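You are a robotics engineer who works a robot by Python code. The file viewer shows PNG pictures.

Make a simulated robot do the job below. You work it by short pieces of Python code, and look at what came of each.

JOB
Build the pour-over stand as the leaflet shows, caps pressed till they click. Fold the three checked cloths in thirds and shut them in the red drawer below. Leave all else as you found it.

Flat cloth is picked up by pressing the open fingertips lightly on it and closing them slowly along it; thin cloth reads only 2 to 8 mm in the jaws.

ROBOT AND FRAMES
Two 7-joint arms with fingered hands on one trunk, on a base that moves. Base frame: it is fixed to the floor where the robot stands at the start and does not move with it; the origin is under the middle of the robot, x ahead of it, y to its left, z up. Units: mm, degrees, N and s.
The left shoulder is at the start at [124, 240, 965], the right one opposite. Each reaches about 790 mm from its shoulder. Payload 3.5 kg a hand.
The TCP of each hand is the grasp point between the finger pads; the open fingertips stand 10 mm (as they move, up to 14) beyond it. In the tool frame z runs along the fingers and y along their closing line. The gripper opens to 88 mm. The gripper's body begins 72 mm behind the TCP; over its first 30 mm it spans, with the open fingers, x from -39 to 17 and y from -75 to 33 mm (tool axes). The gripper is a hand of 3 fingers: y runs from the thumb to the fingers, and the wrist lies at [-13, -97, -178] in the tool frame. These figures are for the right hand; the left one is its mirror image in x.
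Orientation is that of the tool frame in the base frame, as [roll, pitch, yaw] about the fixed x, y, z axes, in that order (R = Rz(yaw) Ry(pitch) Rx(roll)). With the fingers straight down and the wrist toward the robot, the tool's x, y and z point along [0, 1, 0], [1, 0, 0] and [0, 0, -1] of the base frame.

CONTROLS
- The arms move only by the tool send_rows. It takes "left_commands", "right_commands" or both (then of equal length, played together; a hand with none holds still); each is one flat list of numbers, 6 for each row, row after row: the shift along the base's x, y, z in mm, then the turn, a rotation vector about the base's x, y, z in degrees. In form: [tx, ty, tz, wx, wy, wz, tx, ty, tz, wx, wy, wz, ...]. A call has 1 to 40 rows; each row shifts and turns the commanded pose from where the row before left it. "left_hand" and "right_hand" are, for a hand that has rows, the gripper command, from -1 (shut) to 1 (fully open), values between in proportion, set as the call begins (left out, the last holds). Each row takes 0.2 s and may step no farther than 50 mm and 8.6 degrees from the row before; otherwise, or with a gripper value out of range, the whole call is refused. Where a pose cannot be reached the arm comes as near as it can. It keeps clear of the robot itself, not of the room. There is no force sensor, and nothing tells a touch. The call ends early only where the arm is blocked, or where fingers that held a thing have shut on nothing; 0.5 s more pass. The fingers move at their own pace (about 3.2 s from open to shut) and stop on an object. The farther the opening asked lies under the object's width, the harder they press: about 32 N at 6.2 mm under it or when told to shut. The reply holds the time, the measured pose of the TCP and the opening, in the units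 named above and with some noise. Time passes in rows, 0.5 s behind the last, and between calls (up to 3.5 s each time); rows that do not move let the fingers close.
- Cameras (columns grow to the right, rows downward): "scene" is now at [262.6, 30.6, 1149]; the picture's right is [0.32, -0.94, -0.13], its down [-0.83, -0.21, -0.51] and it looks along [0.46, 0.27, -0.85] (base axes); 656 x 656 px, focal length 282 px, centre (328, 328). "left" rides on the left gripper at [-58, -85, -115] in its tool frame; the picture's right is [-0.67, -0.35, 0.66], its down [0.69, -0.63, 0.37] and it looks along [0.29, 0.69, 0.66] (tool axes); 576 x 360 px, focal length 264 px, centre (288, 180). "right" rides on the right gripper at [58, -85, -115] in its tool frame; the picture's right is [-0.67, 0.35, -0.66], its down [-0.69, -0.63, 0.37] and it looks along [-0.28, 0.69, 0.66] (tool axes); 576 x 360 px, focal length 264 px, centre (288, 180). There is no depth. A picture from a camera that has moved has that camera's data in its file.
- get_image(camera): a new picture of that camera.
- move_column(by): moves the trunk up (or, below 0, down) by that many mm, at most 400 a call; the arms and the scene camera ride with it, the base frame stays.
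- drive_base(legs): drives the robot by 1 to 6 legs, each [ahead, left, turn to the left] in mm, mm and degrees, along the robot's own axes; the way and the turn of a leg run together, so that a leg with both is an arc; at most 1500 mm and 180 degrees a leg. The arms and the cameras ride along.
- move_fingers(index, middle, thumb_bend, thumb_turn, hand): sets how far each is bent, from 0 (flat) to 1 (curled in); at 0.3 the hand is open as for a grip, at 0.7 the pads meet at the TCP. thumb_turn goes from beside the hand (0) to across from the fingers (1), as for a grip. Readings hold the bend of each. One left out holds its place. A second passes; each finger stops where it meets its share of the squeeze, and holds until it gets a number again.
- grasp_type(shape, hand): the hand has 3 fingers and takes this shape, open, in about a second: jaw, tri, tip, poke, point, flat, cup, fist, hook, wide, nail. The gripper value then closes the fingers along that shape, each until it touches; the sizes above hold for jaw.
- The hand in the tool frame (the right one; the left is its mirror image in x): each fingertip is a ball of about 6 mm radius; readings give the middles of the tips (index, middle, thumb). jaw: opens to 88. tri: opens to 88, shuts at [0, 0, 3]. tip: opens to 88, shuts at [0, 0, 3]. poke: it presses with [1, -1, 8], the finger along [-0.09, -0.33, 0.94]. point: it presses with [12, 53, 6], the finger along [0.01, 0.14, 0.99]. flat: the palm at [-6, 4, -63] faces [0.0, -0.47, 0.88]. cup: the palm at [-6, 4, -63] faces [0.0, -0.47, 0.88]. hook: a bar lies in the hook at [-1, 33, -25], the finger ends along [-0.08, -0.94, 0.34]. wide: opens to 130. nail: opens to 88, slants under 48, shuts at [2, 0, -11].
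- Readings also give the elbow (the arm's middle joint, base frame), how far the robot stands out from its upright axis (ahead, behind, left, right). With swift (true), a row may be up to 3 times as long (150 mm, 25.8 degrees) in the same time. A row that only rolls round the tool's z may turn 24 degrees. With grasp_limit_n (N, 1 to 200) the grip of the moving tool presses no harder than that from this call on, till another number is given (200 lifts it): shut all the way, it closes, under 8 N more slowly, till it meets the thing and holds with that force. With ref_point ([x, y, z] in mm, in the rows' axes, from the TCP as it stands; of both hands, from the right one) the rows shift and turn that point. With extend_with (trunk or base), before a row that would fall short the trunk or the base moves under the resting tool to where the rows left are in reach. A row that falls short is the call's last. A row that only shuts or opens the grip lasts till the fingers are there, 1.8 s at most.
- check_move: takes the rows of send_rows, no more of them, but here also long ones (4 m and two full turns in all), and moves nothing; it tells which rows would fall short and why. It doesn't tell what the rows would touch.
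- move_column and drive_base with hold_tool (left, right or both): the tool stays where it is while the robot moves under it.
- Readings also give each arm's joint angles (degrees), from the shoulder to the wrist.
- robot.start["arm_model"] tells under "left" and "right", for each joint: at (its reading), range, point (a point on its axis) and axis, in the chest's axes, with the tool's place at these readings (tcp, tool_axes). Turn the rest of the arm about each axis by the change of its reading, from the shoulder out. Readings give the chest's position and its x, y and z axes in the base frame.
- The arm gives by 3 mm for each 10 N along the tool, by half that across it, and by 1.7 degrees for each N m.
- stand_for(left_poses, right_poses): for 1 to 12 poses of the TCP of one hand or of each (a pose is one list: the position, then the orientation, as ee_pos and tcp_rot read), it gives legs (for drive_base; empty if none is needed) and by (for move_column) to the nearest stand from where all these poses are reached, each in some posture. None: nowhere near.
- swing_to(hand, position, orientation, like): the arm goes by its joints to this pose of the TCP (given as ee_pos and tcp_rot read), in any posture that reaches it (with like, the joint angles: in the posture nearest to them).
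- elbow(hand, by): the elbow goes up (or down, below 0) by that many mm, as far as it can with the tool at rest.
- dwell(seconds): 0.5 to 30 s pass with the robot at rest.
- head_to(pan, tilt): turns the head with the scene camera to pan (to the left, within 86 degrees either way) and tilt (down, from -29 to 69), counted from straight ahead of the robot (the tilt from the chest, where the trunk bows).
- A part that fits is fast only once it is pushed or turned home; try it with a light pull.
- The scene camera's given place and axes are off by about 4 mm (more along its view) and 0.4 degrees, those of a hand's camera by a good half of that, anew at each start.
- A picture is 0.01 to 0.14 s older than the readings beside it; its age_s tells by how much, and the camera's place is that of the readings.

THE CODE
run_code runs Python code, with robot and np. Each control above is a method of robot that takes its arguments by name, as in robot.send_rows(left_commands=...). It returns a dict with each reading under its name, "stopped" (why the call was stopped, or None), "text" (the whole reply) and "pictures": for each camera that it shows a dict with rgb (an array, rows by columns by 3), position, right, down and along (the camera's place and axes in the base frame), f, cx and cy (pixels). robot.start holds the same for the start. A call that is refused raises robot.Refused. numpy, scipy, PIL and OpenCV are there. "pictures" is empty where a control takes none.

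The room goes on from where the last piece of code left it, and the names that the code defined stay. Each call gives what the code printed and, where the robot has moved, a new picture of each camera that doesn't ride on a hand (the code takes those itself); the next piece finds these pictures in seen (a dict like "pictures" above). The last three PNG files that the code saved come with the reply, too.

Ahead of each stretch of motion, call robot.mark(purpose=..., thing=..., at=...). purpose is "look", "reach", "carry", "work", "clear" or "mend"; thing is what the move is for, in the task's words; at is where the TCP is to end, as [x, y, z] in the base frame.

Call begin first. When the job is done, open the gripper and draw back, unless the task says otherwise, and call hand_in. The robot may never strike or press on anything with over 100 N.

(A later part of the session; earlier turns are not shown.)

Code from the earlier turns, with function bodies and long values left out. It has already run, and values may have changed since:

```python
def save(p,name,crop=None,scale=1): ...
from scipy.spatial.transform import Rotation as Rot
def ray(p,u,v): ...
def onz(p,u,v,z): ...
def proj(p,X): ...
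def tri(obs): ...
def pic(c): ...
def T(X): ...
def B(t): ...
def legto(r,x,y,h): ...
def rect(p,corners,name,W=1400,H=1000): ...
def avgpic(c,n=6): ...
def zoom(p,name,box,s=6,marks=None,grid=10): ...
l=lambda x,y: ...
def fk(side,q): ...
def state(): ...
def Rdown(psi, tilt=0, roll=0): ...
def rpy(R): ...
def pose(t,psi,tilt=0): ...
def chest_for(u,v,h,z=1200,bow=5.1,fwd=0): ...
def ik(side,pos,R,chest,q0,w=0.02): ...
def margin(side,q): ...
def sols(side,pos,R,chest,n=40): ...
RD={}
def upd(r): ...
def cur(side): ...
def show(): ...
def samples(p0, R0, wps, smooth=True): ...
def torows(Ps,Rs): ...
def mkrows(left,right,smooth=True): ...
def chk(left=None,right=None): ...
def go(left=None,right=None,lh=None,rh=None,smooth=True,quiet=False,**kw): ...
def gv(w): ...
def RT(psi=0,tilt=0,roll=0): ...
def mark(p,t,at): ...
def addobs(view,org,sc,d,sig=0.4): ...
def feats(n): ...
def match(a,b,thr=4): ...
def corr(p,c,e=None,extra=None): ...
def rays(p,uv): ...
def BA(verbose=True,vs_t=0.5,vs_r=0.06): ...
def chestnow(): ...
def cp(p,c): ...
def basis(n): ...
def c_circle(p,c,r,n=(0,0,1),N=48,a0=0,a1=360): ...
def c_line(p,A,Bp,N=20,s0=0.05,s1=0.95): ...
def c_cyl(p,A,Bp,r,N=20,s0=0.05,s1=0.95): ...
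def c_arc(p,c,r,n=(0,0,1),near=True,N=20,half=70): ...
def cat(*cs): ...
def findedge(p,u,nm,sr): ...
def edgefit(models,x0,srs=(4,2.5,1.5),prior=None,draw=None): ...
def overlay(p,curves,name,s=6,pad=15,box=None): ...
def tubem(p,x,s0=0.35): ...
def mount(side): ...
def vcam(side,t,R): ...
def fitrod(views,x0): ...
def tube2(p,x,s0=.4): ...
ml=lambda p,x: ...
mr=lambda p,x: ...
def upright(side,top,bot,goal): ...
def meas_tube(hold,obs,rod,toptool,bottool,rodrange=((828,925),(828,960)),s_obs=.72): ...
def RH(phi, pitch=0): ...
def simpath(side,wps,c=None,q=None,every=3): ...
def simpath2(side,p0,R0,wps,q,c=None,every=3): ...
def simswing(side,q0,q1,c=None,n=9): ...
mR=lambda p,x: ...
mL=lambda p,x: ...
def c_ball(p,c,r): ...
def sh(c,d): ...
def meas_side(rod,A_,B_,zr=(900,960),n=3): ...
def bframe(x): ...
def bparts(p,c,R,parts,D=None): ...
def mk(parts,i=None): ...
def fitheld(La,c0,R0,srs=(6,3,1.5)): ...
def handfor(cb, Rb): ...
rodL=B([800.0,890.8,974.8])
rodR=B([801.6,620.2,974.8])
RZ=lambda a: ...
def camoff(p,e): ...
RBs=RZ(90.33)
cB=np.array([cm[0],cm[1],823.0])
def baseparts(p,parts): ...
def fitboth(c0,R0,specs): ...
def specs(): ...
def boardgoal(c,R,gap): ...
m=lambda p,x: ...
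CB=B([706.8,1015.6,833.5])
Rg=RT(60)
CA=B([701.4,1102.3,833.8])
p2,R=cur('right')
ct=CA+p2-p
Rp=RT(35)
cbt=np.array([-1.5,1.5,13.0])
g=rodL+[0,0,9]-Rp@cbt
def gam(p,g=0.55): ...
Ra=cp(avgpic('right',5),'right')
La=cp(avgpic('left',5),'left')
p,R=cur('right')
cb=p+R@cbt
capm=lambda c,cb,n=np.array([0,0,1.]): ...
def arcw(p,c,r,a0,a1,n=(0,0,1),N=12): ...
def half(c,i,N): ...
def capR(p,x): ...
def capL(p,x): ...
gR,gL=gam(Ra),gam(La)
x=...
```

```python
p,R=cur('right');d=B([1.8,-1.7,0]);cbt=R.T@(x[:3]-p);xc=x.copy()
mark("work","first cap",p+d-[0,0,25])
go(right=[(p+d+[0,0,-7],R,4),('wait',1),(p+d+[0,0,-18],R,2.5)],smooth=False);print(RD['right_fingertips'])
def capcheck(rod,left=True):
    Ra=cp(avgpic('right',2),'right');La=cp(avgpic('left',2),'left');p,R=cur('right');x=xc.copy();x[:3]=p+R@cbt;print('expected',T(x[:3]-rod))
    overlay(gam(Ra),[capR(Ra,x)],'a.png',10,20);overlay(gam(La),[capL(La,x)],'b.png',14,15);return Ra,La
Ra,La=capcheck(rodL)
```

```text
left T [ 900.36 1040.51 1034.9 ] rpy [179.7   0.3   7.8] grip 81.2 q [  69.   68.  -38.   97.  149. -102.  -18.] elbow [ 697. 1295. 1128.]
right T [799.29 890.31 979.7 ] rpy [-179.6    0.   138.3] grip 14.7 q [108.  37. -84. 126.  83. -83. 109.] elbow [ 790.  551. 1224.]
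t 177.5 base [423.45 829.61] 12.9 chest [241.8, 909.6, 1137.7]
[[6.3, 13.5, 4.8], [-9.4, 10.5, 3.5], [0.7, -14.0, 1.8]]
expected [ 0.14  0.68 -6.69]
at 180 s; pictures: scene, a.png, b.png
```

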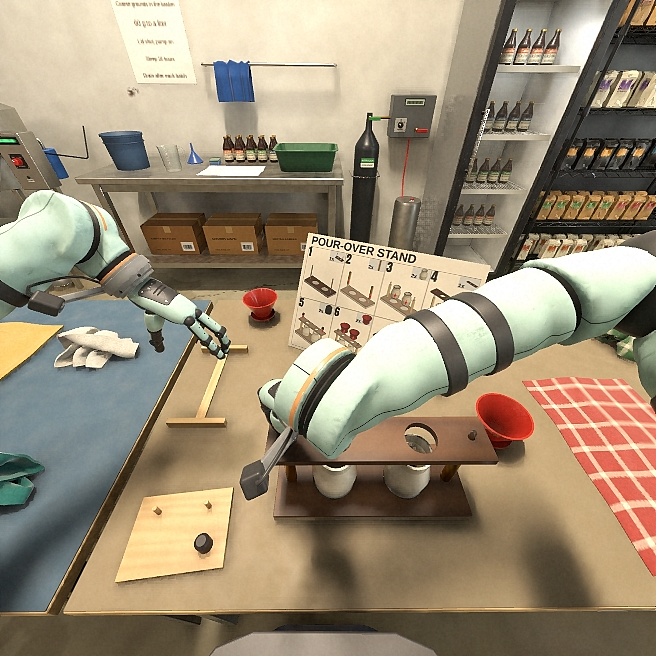

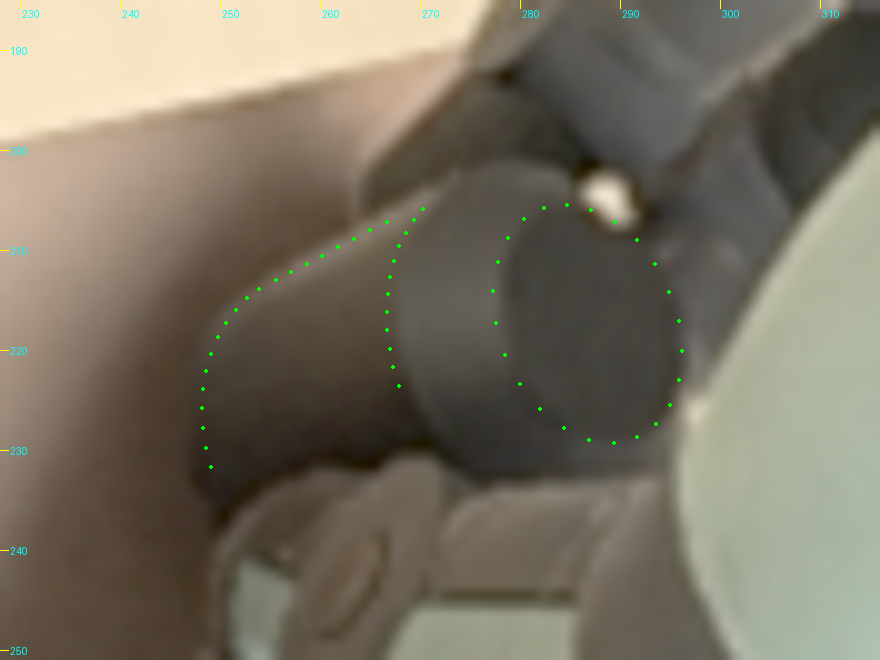

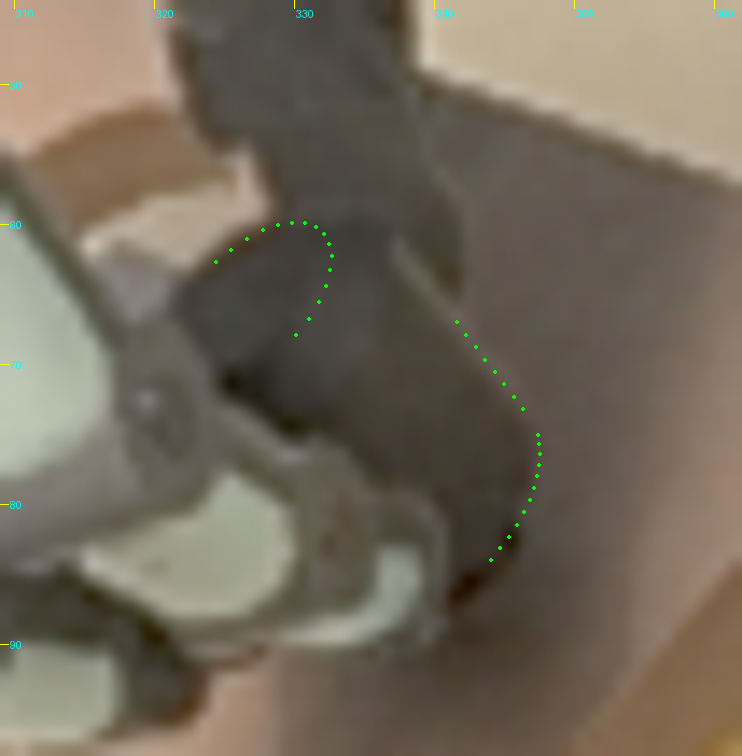

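```python
p,R=cur('right')
go(right=[(p+B([0,-.4,-8]),R,2.7)],smooth=False);print(RD['right_fingertips'])
Ra,La=capcheck(rodL)
```

```text
left T [ 899.9  1040.72 1035.  ] rpy [179.7   0.3   7.8] grip 81.2 q [  69.   68.  -38.   97.  149. -102.  -19.] elbow [ 697. 1295. 1128.]
right T [799.01 889.96 973.5 ] rpy [-179.7    0.   138.3] grip 15.4 q [107.  37. -84. 126.  82. -83. 110.] elbow [ 791.  551. 1219.]
t 182.6 base [423.45 829.61] 12.9 chest [241.1, 909.5, 1137.8]
[[3.7, 12.3, 3.3], [-8.5, 10.1, 2.2], [0.2, -14.9, 2.4]]
expected [ -0.13   0.35 -12.89]
at 185 s; pictures: scene, a.png, b.png
```

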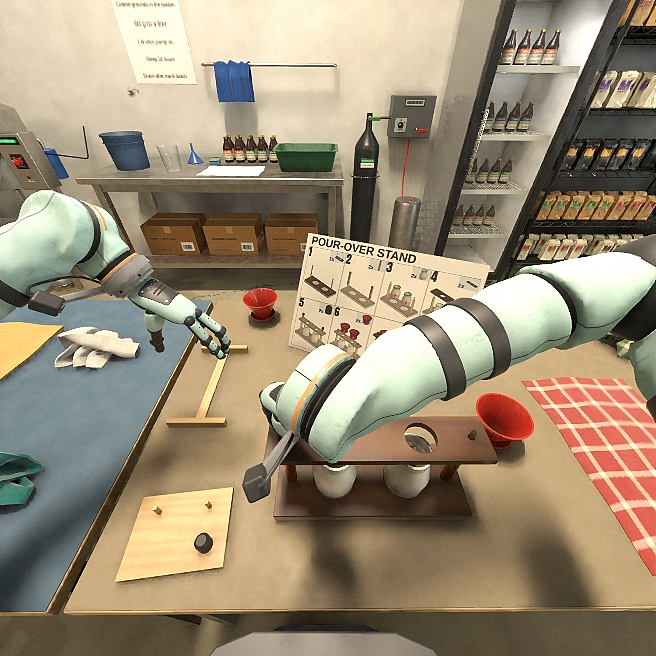

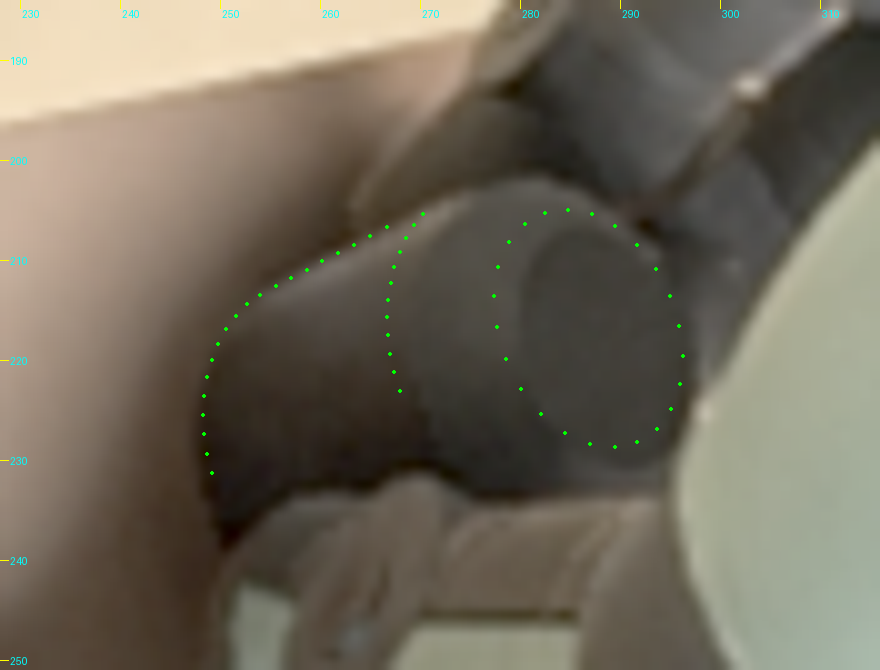

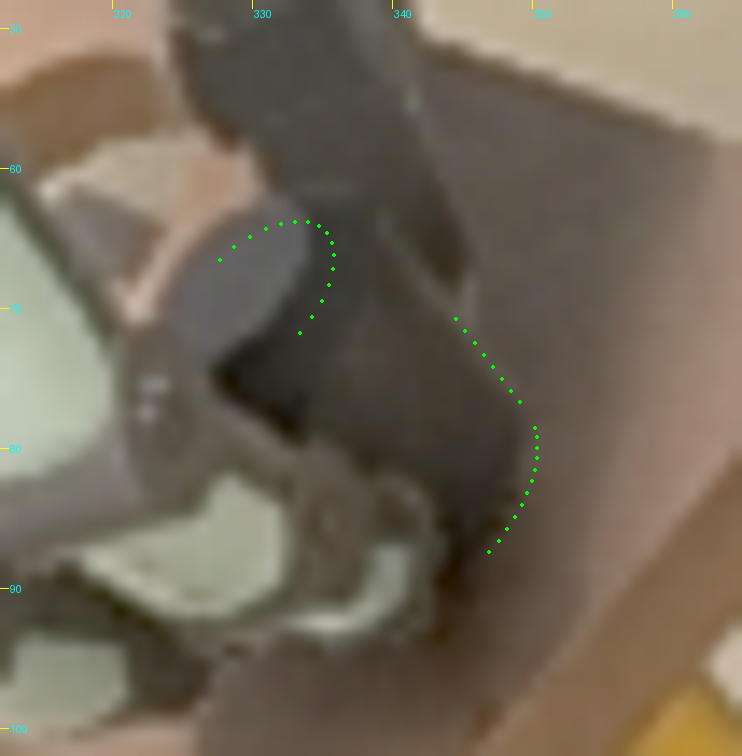

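```python
p,R=cur('right')
go(right=[('wait',2)],rh=gv(34),smooth=False,quiet=True)
pk=np.array([1,-1,8.]);top=np.r_[(rodL+B([0,0.3,0]))[:2],988.5];g=top-R@pk
go(right=[(g+[0,0,14],R,12)],quiet=True)
upd(robot.grasp_type(shape='poke',hand='right'));print(RD['right_fingertips'],RD['right_bend'])
Ra=cp(avgpic('right',2),'right');La=cp(avgpic('left',3),'left')
def capfit(La,rod,z0=964.5,nm='b.png',s=14):
    m=lambda p,x:cat(c_circle(p,[x[0],x[1],x[2]+24.2],7.0,N=20),c_cyl(p,x[:3],[x[0],x[1],x[2]+18],10.5,6,.1,.8),c_arc(p,x[:3],10.5,N=10))
    q=gam(La);q['rgb']=q['rgb']*2
    x=edgefit([(q,m)],[rod[0],rod[1],z0],srs=(2.5,1.5),prior=lambda x:np.tile(((x[:2]-rod[:2])@np.array(La['along'][:2])/np.linalg.norm(La['along'][:2]))/.1,10));print('cap bottom',T(x),edgefit.med);overlay(gam(La),[m(La,x)],nm,s,15);return x
capfit(La,rodL);p,R=cur('right');overlay(gam(Ra),[c_circle(Ra,top,7),c_ball(Ra,p+R@np.array(RD['right_fingertips'][0]),5)],'a.png',8,30)
```

```text
[[0.7, 3.3, 3.2], [-8.2, -2.6, -34.9], [9.0, 1.5, -31.9]] [0.7, 0.9, 1.0, 0.94]
cap bottom [800.05 890.82 964.22] 0.15893737421818083
at 195 s; pictures: scene, b.png, a.png
```

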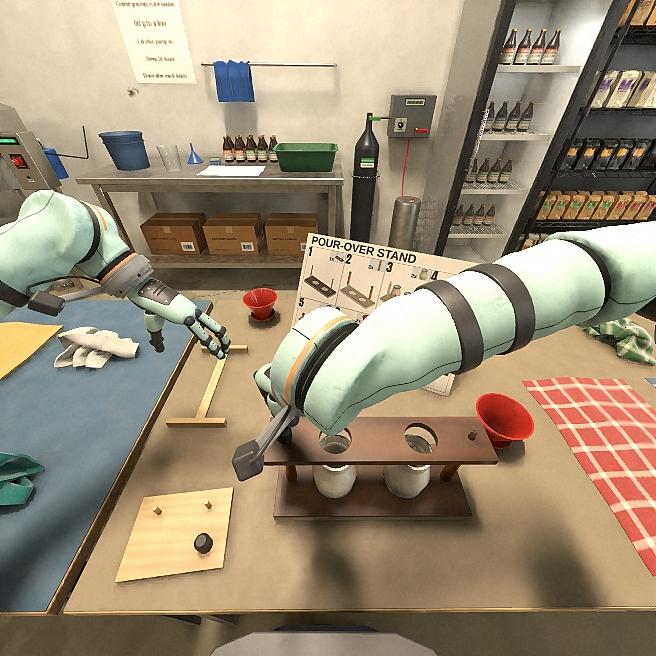

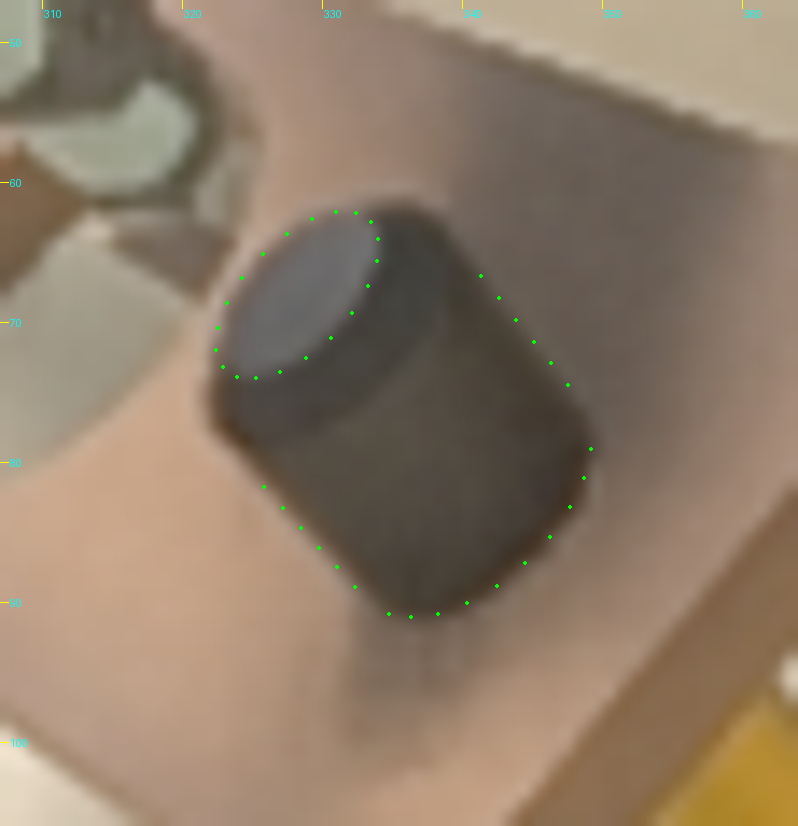

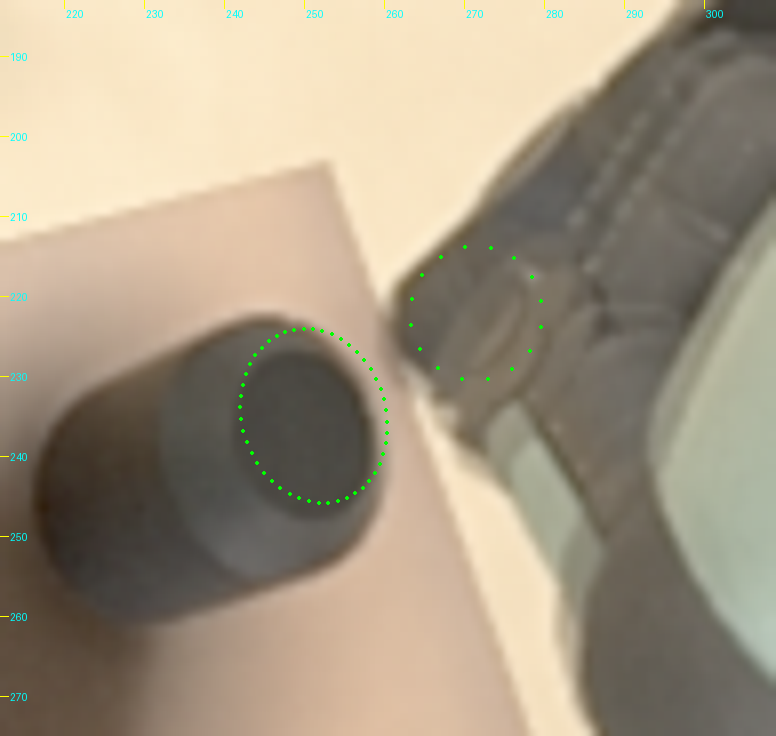

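```python
p,R=cur('right');pk=np.array([.7,2.5,8.5]);top=np.r_[(rodL+B([-.3,-.4,0]))[:2],988.4];g=top-R@pk
go(right=[(g+[0,0,3],R,6),(g-[0,0,12],R,3)],smooth=False);print(RD['right_fingertips'],RD['right_bend'],'cmd z',g[2]-12)
La=cp(avgpic('left',2),'left');capfit(La,rodL,962.5)
```

```text
left T [ 899.74 1040.04 1034.9 ] rpy [179.7   0.3   7.8] grip 81.2 q [  69.   68.  -38.   97.  149. -102.  -19.] elbow [ 696. 1294. 1128.]
right T [800.04 889.11 995.6 ] rpy [179.5  -0.4 138.3] grip 0.0 q [109.  39. -82. 126.  85. -82. 108.] elbow [ 787.  546. 1233.]
t 198.6 base [423.45 829.61] 12.9 chest [240.5, 908.6, 1138.0]
[[1.9, -2.1, 1.7], [-7.8, -2.3, -38.5], [5.2, -2.7, -34.0]] [0.72, 0.93, 1.0, 1.0] cmd z 984.9048930341378
cap bottom [800.13 890.84 964.23] 0.14356128153552541
at 200 s; pictures: scene, b.png
```

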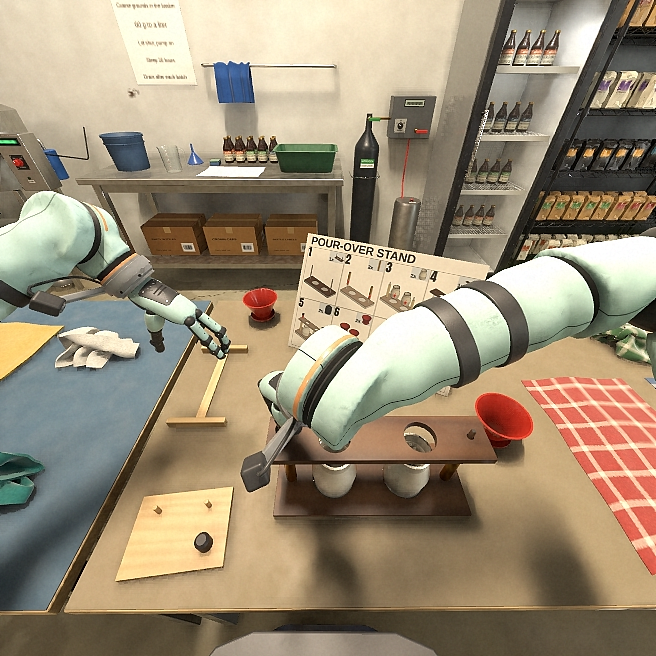

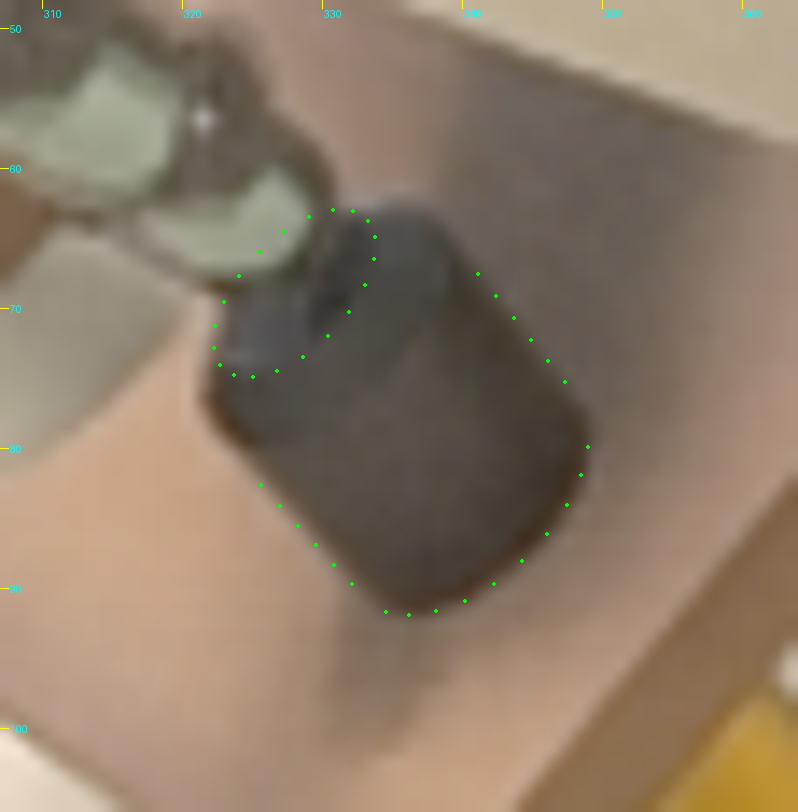

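```python
La=cp(avgpic('left',4),'left')
def boardfitL(La):
    m=lambda p,x:bparts(p,np.r_[cB[:2],961]+x[:3],Rot.from_euler('z',x[3],degrees=True).as_matrix()@RBs,[('n',1),('N',1),('e',-1,60,155),('e',1,100,155),('e',-1,-150,-60),('b',-1)])
    x=edgefit([(La,m)],np.zeros(4),srs=(3,2,1.5));print('board off',T(x[:3]),x[3],edgefit.sd,edgefit.med);return x,m
xo,m=boardfitL(La)
cb_=np.r_[cB[:2],961]+xo[:3]+Rot.from_euler('z',xo[3],degrees=True).as_matrix()@RBs@np.array([135,0,0]);print('hole',T(cb_))
overlay(gam(La),[m(La,xo),c_arc(La,cb_,10.5,N=10)],'a.png',9,5,box=(280,30,400,135))
x=capfit(La,cb_,963)
```

```text
board off [0.82 3.1  2.86] 0.14918784378691824 [0.11 0.41 0.35 0.05] 0.11898704811481665
hole [800.5  893.59 963.86]
cap bottom [800.55 893.61 966.33] 0.15726043579322957
at 203 s; pictures: a.png, b.png
```

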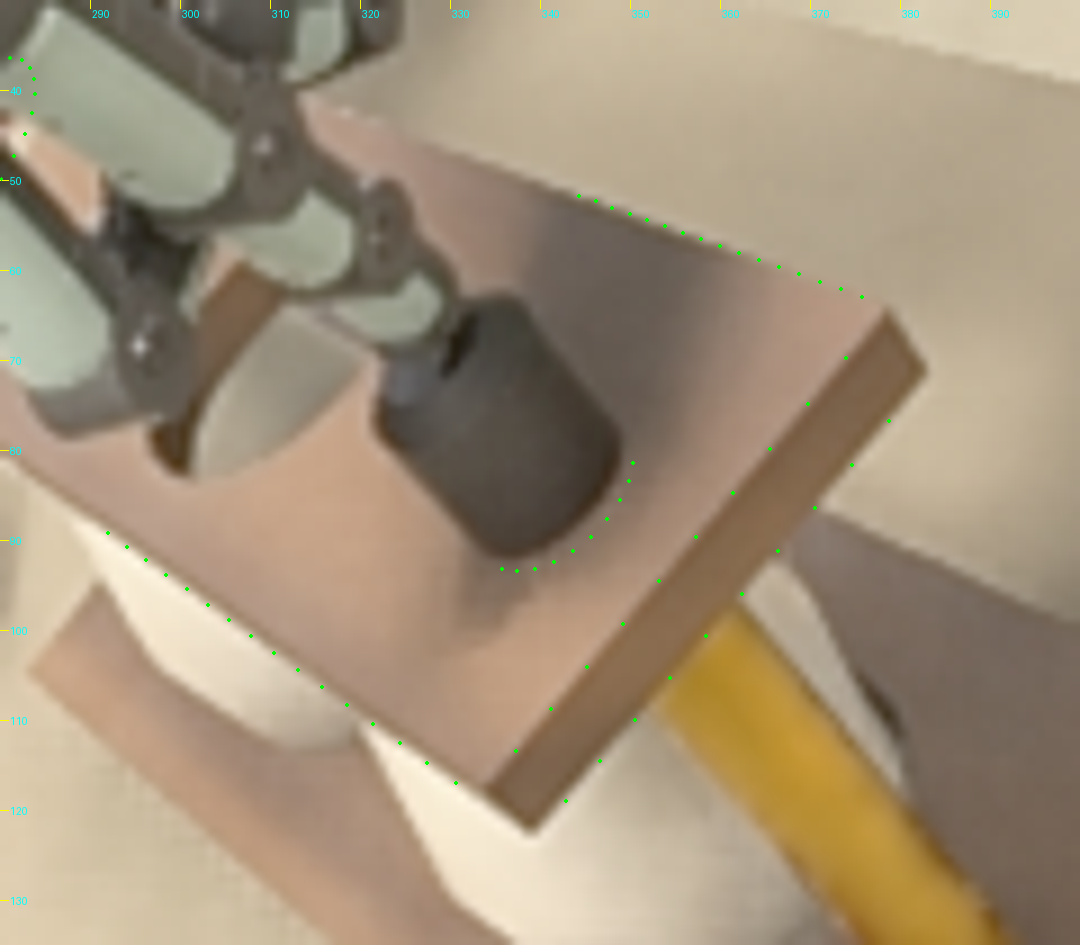

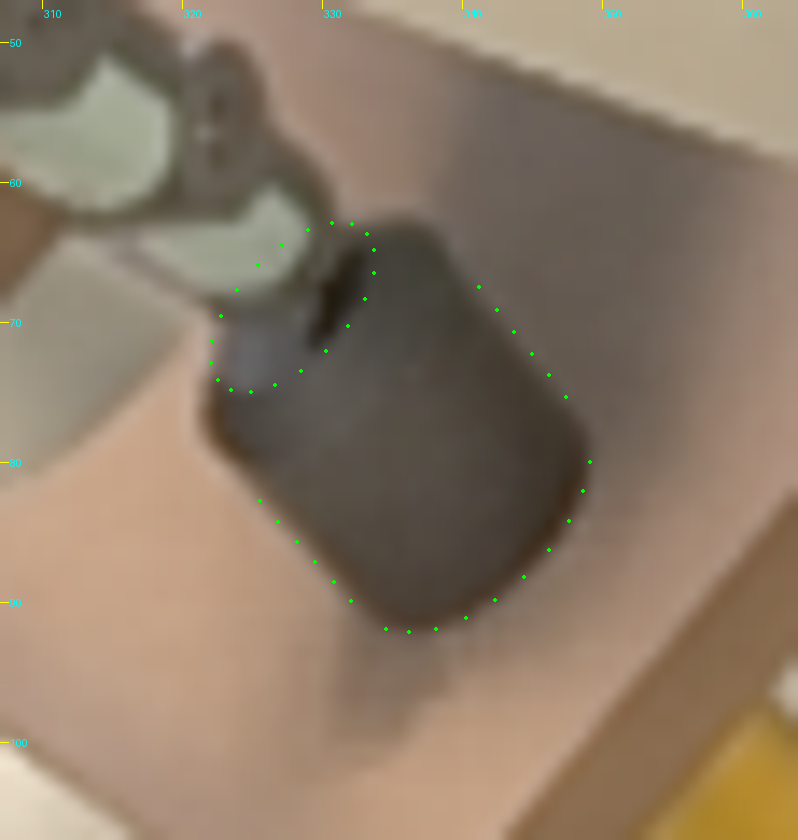

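```python
p,R=cur('right')
go(right=[(p+[0,0,-6]+R[:,1]*1.5,R,2)],smooth=False);print(RD['right_fingertips'],RD['right_bend'])
La=cp(avgpic('left',3),'left');xo,m=boardfitL(La)
cb_=np.r_[cB[:2],961]+xo[:3]+Rot.from_euler('z',xo[3],degrees=True).as_matrix()@RBs@np.array([135,0,0]);print('hole',T(cb_))
x=capfit(La,cb_,cb_[2]+1.5);print('gap',x[2]-cb_[2])
```

```text
left T [ 898.8  1039.54 1035.5 ] rpy [179.8   0.2   7.8] grip 81.2 q [  69.   68.  -38.   96.  149. -102.  -19.] elbow [ 697. 1294. 1127.]
right T [798.88 888.56 995.6 ] rpy [179.2  -0.6 138.4] grip 0.0 q [109.  39. -82. 126.  84. -82. 108.] elbow [ 787.  545. 1231.]
t 206.2 base [423.45 829.61] 12.9 chest [238.1, 906.9, 1138.1]
[[1.9, -2.1, 1.7], [-7.8, -2.3, -38.5], [5.4, -3.2, -35.5]] [0.71, 0.93, 1.0, 1.0]
board off [1.03 3.09 2.73] 0.18599941632586653 [0.11 0.43 0.38 0.05] 0.09803948459802293
hole [800.62 893.59 963.73]
cap bottom [800.71 893.62 966.28] 0.17616618896310438
gap 2.543401594432339
at 208 s; pictures: scene, b.png
```

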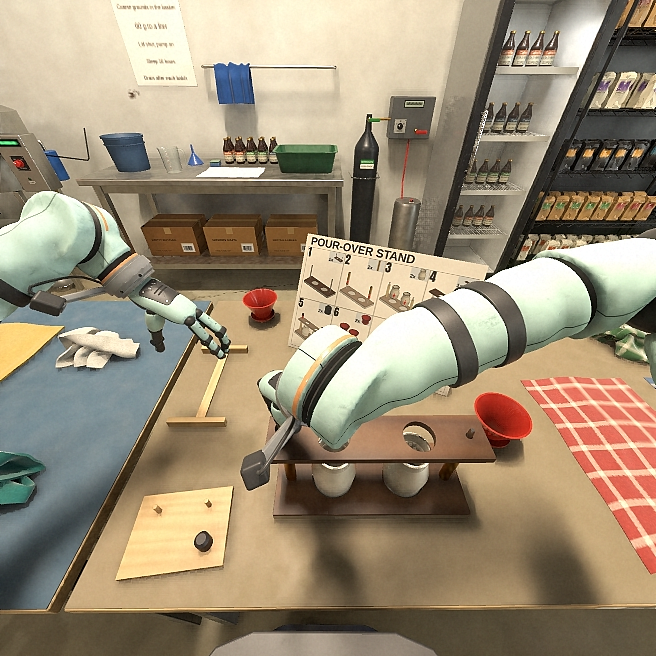

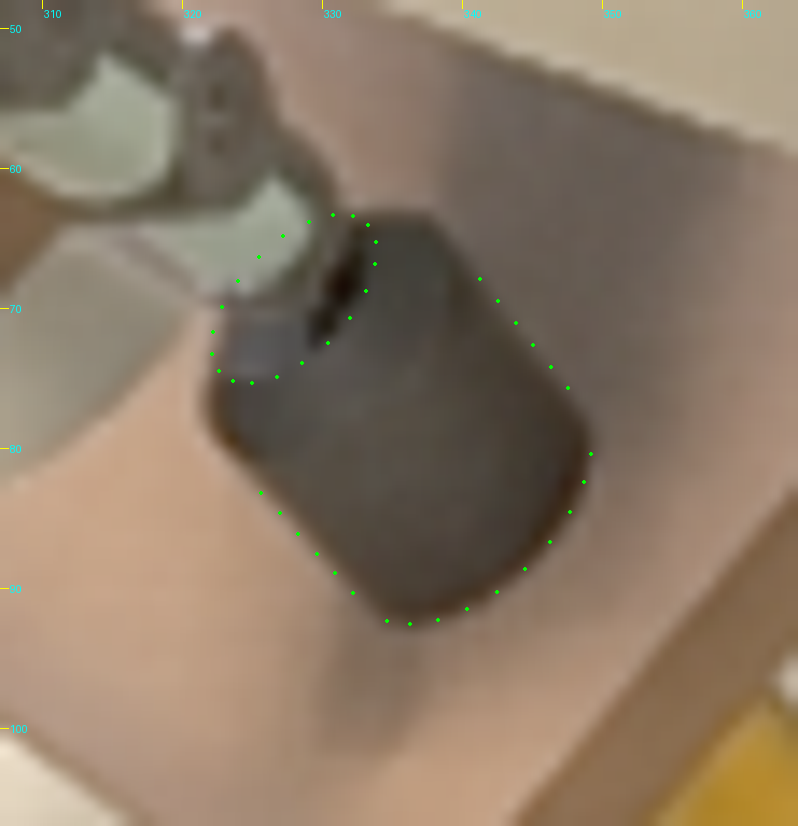

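```python
p,R=cur('right')
go(right=[(p+[0,0,31],R,10)],quiet=True)
upd(robot.grasp_type(shape='jaw',hand='right'))
Rp=RT(35);g=np.r_[rodL[:2],964.2]-Rp@np.array([-1.5,1,12.5])
go(right=[(g+[0,0,8],Rp,5),(g,Rp,4)],rh=gv(30),quiet=True)
go(right=[('wait',3)],rh=gv(10),grasp_limit_n=12,smooth=False);print(RD['right_fingertips'])
La0=cp(avgpic('left',1),'left');p,R=cur('right')
go(right=[(p+[0,0,5],R,2.5)],smooth=False);print(RD['right_fingertips'],'rose',cur('right')[0][2]-p[2])
La=cp(avgpic('left',1),'left');mk_=c_arc(La,np.r_[rodL[:2],964.2],10.5,N=10)[0]
zoom(gam(La0),'a.png',(300,40,370,110),12,marks=mk_);zoom(gam(La),'b.png',(300,40,370,110),12,marks=mk_)
```

```text
left T [ 900.77 1040.93 1034.9 ] rpy [179.7   0.3   7.8] grip 81.2 q [  69.   68.  -38.   97.  149. -102.  -19.] elbow [ 696. 1294. 1128.]
right T [797.46 891.25 976.4 ] rpy [-179.9   -0.1  137.8] grip 16.1 q [108.  37. -84. 126.  82. -83. 111.] elbow [ 790.  553. 1223.]
t 217.7 base [423.45 829.61] 12.9 chest [241.7, 909.5, 1137.7]
[[5.3, 13.3, 2.9], [-9.2, 12.5, 3.6], [0.5, -15.3, 2.1]]
left T [ 901.03 1041.18 1034.9 ] rpy [179.7   0.3   7.8] grip 81.2 q [  69.   68.  -38.   97.  149. -102.  -19.] elbow [ 697. 1295. 1128.]
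right T [797.67 891.3  978.2 ] rpy [-179.8   -0.1  137.9] grip 15.2 q [108.  37. -84. 126.  83. -83. 111.] elbow [ 790.  553. 1225.]
t 219.3 base [423.45 829.61] 12.9 chest [242.3, 909.9, 1137.6]
[[5.5, 12.2, 4.0], [-8.6, 12.9, 2.7], [0.5, -15.3, 2.1]] rose 1.8000000000000682
at 220 s; pictures: scene, a.png, b.png
```

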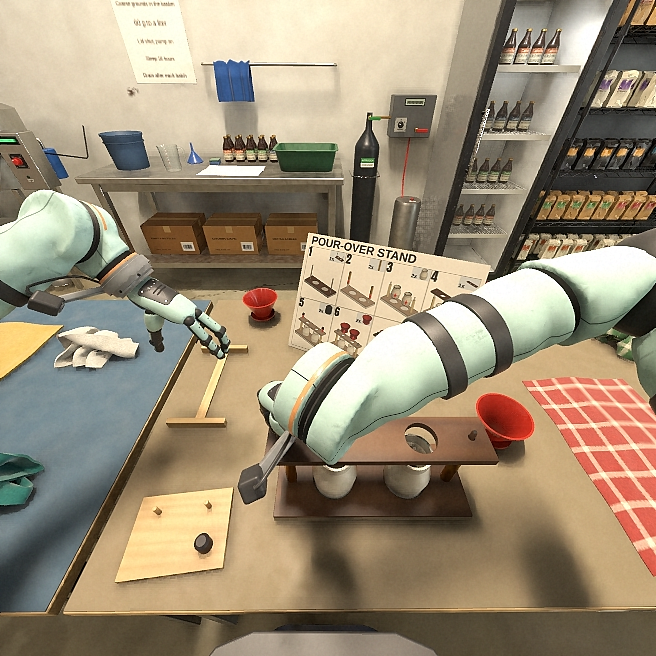

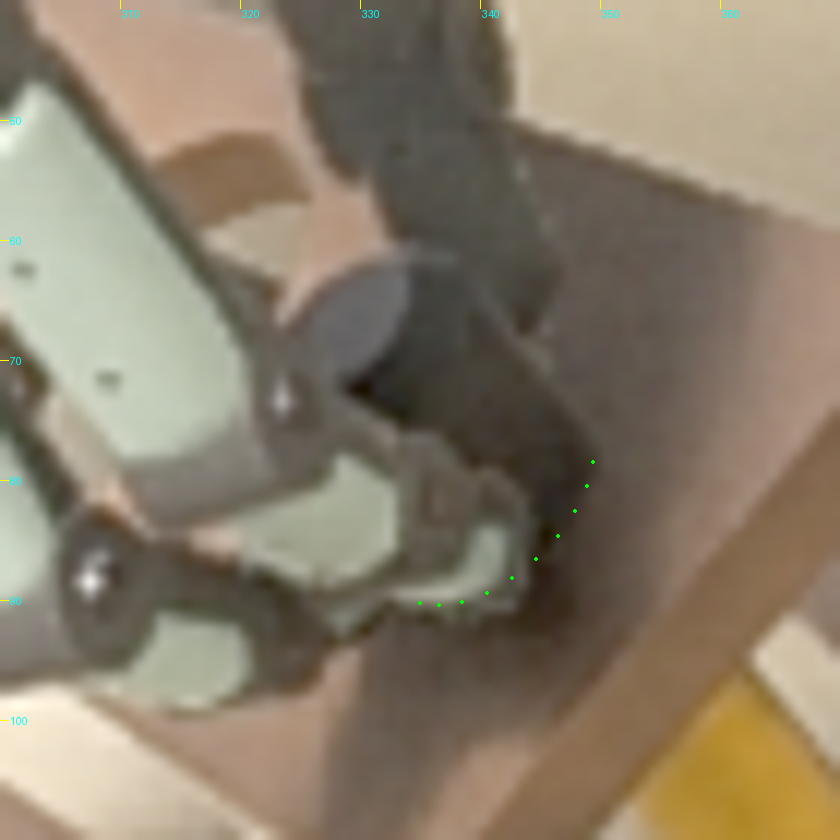

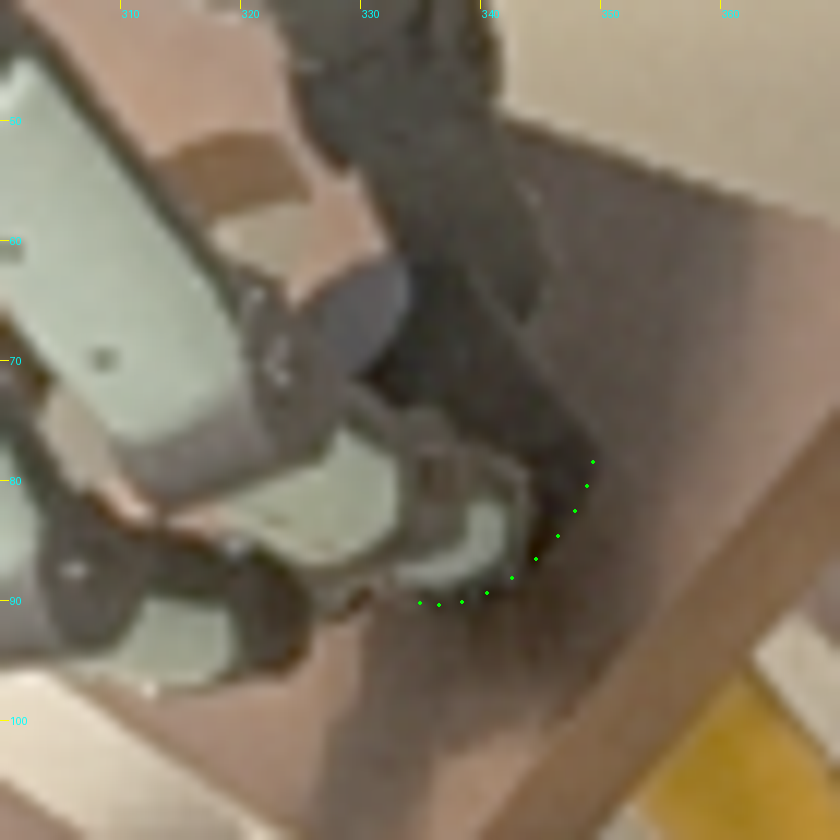

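```python
mark("clear","first cap",B([740,980,1020]))
go(right=[('wait',2)],rh=gv(40),smooth=False,quiet=True)
p,R=cur('right');Rg=RT(55);g=CB+[0,0,-11]+Rg[:,0]*1.8
mark("reach","second cap",g)
go(right=[(p+[0,0,38],R,20),(B([720,985,1010]),RT(50),30),(g+[0,0,42],Rg,35)],quiet=True)
Ra=cp(avgpic('right',2),'right')
x=edgefit([(Ra,lambda p,x:cat(c_circle(p,x[:3],7.2),c_arc(p,x[:3]-[0,0,24.5],10.6)))],CB+[0,0,.3],srs=(4,2,1.5),prior=lambda x:np.tile([(x[2]-833.8)/.1],10));print(T(x[:3]),edgefit.med)
overlay(Ra,[c_circle(Ra,x[:3],7.2),c_arc(Ra,x[:3]-[0,0,24.5],10.6)],'a.png',8,40);CB=x[:3];show()
```

```text
[ 705.45 1014.2   833.81] 0.29199957929070564
left T [ 900.69 1041.05 1035.  ] rpy [179.7   0.3   7.8] grip 81.2 q [  69.   68.  -38.   97.  149. -102.  -18.] elbow [ 696. 1294. 1128.]
right T [ 705.75 1016.9   865.1 ] rpy [179.6   0.  158.1] grip 38.9 q [100.   7. -92. 111.  63. -76. 105.] elbow [ 787.  687. 1129.]
t 225.6 base [423.45 829.61] 12.9 chest [241.5, 910.2, 1137.5]
at 227 s; pictures: scene, a.png
```

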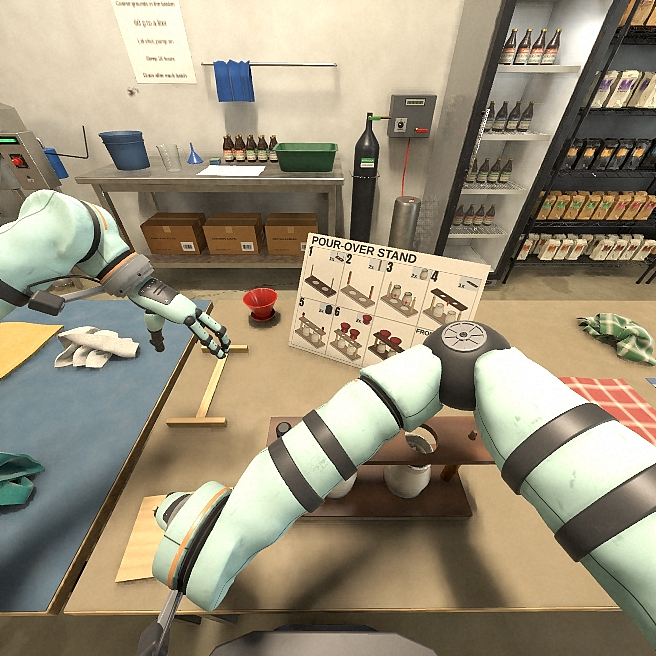

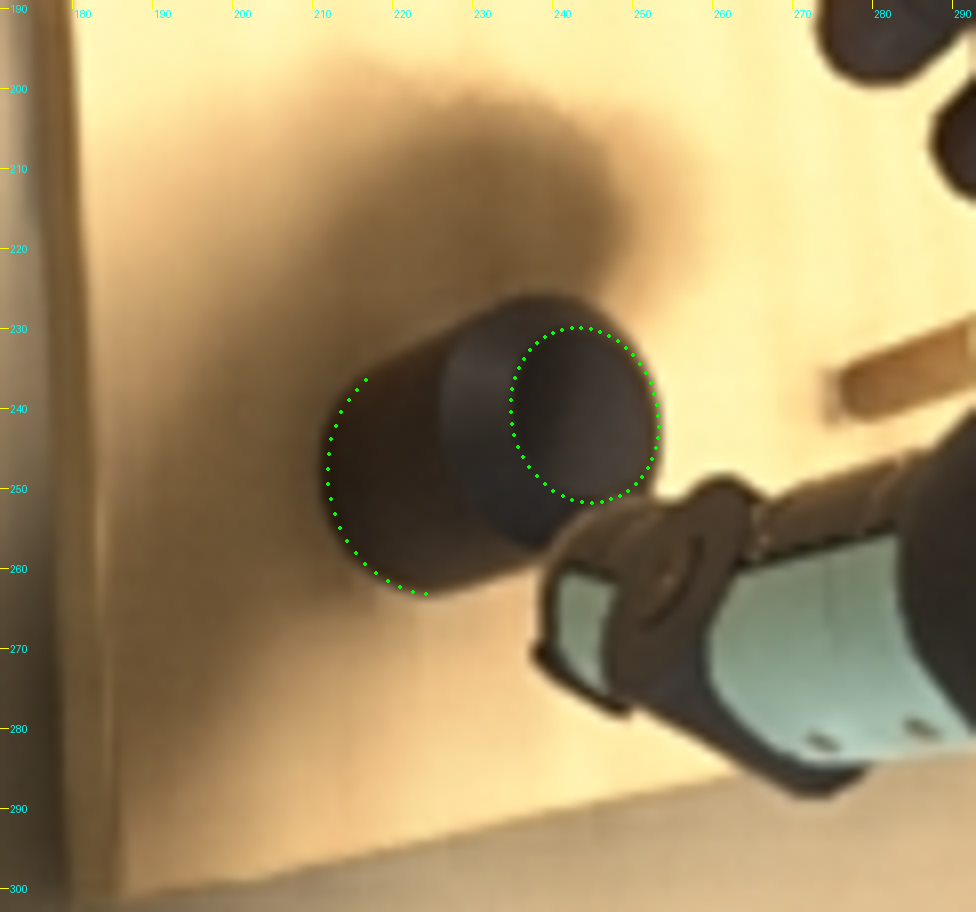

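```python
g=CB+[0,0,-11.3]+Rg[:,0]*1.8+Rg[:,1]*0.3
go(right=[(g+[0,0,14],Rg,16),(g,Rg,7)],quiet=True)
go(right=[('wait',4)],rh=gv(10),grasp_limit_n=12,smooth=False,quiet=True);print(RD['right_fingertips'],RD['right_grip_width'])
Lrod=cp(avgpic('left',3),'left')
mark("carry","second cap",rodR)
p,R=cur('right');Rp=RT(25);g=rodR+[0,0,9]-Rp@cbt;print(cbt)
wr=[(p+[0,0,25],R,9),(B([715,995,1025]),RT(52),35),(B([790,760,1030]),RT(38),35),(g+[0,0,20],Rp,30),(g,Rp,8)];chk(right=wr)
go(right=wr);print(RD['right_fingertips'])
Ra=cp(avgpic('right',3),'right');La=cp(avgpic('left',4),'left');Sa=cp(avgpic('scene',3),'scene');p,R=cur('right');x=xc.copy();x[:3]=p+R@cbt;x[3:5]=0;print(T(x[:3]-rodR))
rodm=lambda c,rod:cat(c_circle(c,rod,2.8,N=10),c_cyl(c,rod-[0,0,13.8],rod-[0,0,4],3.9,5),c_arc(c,rod-[0,0,13.8],4.7,N=6))
overlay(gam(Ra),[capR(Ra,x),rodm(Ra,rodR)],'a.png',10,20);overlay(gam(La),[capL(La,x),rodm(La,rodR)],'b.png',22,10);overlay(gam(Sa),[capm(Sa,x[:3]),rodm(Sa,rodR)],'c.png',16,12)
```

```text
[[4.4, 12.1, 3.1], [-8.6, 13.7, 2.6], [0.1, -14.4, 2.6]] 14.5
[ 0.47  1.45 11.58]
25 right hand would fall short: row 25 (row 25: joint 4 at its end (1 is at the shoulder); short by 7.0 mm and 0.0 degrees; another posture of the arm reaches the last pose; with extend_with the robot looks for a place from which the rows are in reach)
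right fingertips at the last pose, as now bent (base frame): [[646.0, 795.0, 993.0], [656.0, 786.0, 992.0], [628.0, 775.0, 993.0]]
left T [ 900.88 1040.08 1035.  ] rpy [179.7   0.3   7.8] grip 81.2 q [  69.   68.  -38.   97.  149. -102.  -19.] elbow [ 696. 1294. 1128.]
right T [802.99 617.67 997.2 ] rpy [-179.8   -0.3  128.3] grip 15.4 q [  35.   50.    0.  144.  113. -134.   84.] elbow [633. 376. 978.]
t 241.0 base [423.45 829.61] 12.9 chest [241.5, 908.4, 1137.7]
[[4.9, 11.0, 2.7], [-8.6, 13.7, 2.6], [0.1, -14.4, 2.6]]
[ 2.44 -1.45 10.81]
at 246 s; pictures: scene, a.png, b.png, c.png
```

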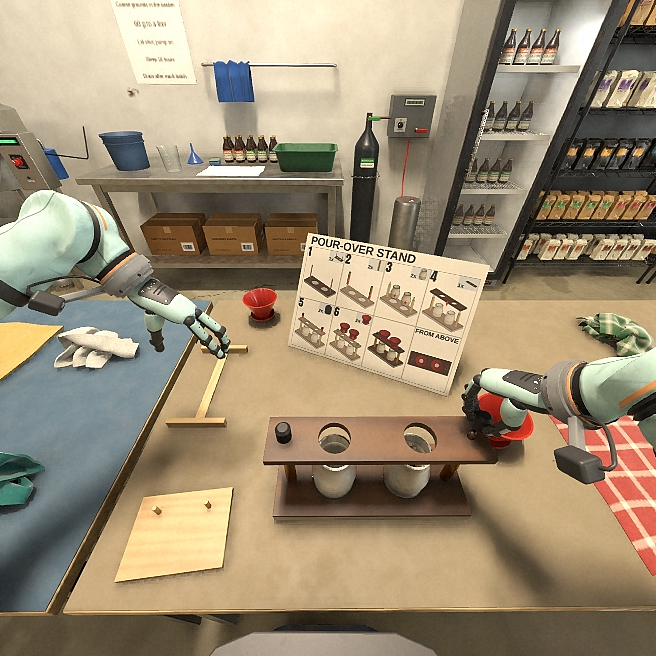

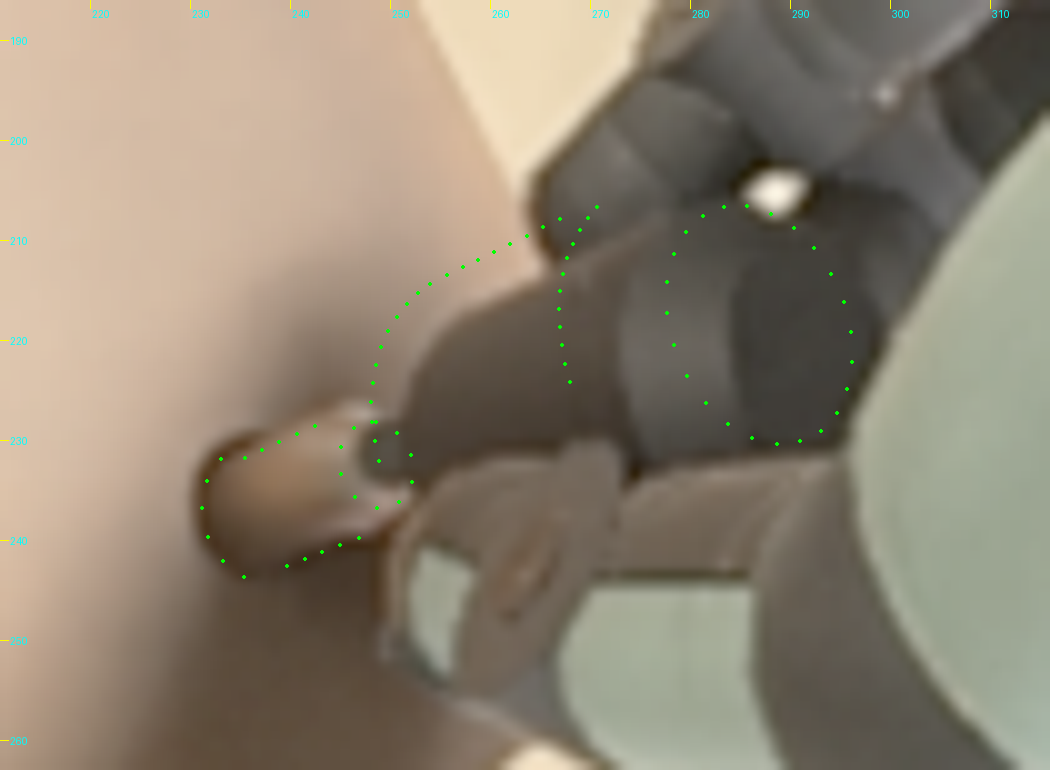

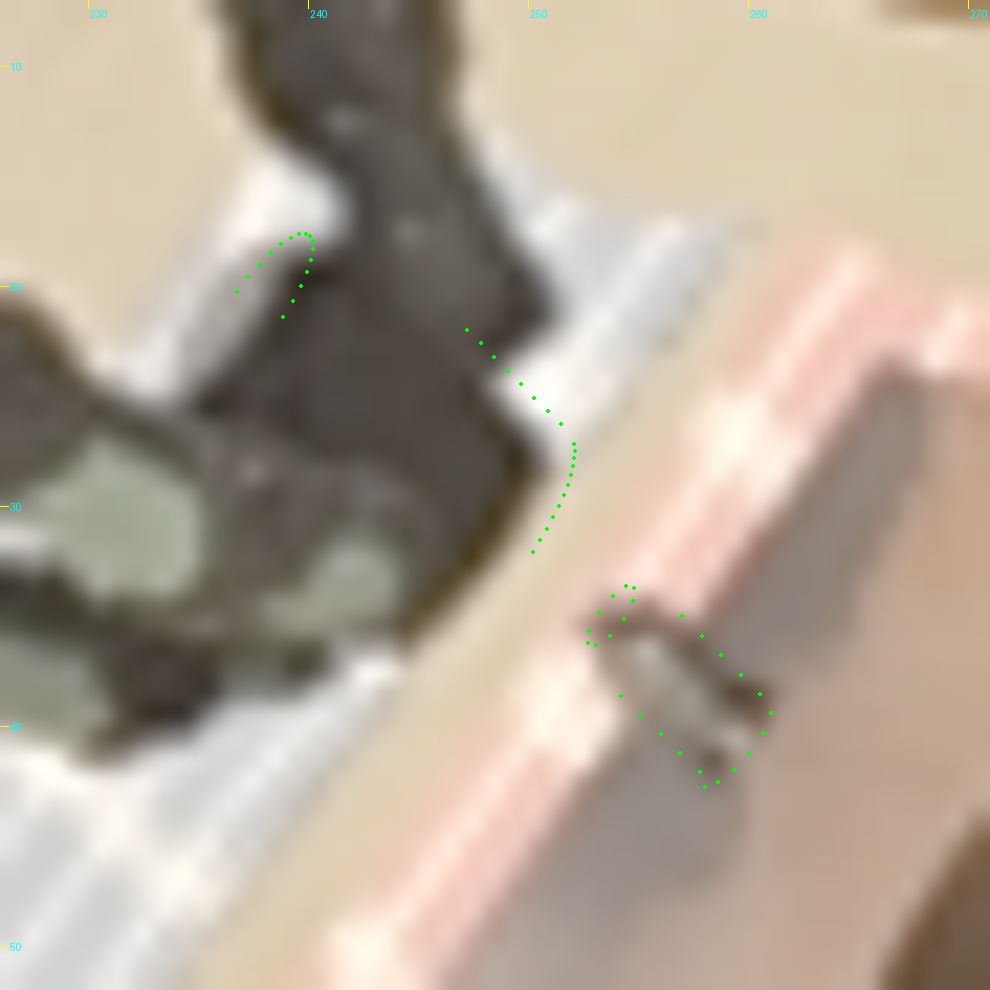

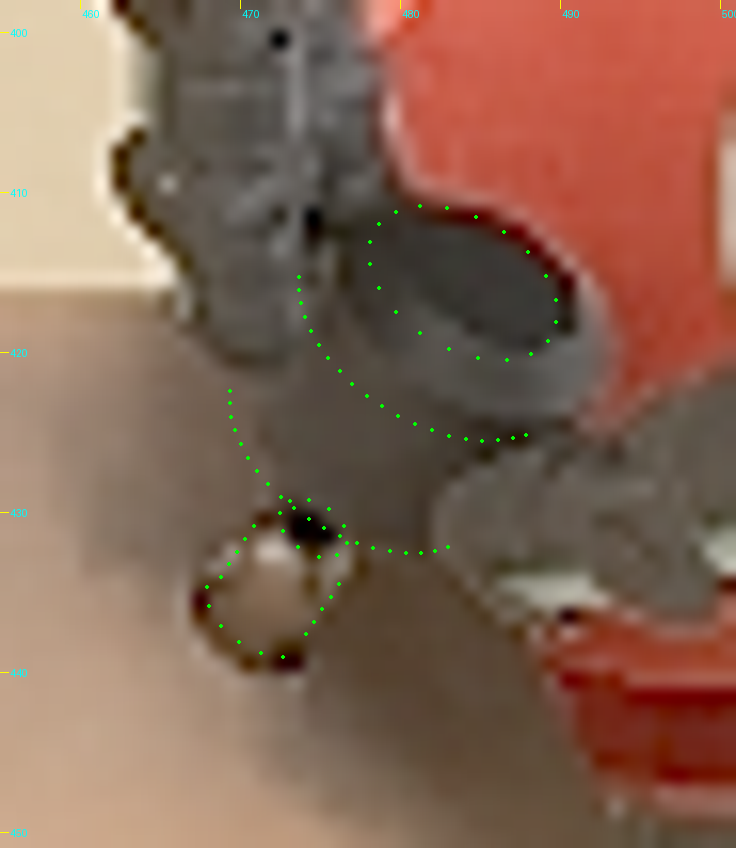

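```python
def g2(p): q=gam(p);q['rgb']=q['rgb']*2;return q
def capS(p,x):
    n=np.array([x[3],x[4],1]);n/=np.linalg.norm(n);return cat(c_circle(p,x[:3]+x[6]*n,x[7],n,20),arcw(p,x[:3]+x[8]*n,x[5],-60,80,n))
def fitcap(Ra,La,Sa,x0,rod,srs=(2.5,1.5,1.5)):
    M=[(g2(Ra),capR),(g2(La),capL),(g2(Sa),capS)]
    x=edgefit(M,x0,srs=srs,prior=lambda x:np.tile([(x[5]-10.5)/.2,(x[6]-24.2)/.3,(x[7]-7.0)/.2,(x[8]-18.5)/.5,x[3]/.2,x[4]/.2],3))
    print('off',T(x[:3]-rod),'tilt',np.degrees(T([x[3],x[4],0])[:2]),x[5:],edgefit.med,edgefit.sd[:5])
    overlay(gam(Ra),[capR(Ra,x),rodm(Ra,rod)],'a.png',10,20);overlay(gam(La),[capL(La,x),rodm(La,rod)],'b.png',22,10);overlay(gam(Sa),[capS(Sa,x),rodm(Sa,rod)],'c.png',16,12);return x
x0=x.copy();x0[:3]+=B([1.0,-2.0,1.0]);x0[3:5]=B([.03,-.06,0])[:2]
x=fitcap(Ra,La,Sa,x0,rodR)
```

```text
off [ 3.35 -4.11 11.09] tilt [ 3.39 -1.52] [10.39 24.01  6.92 18.92] 0.2560884372838351 [0.34 0.23 0.24 0.02 0.01]
at 246 s; pictures: a.png, b.png, c.png
```

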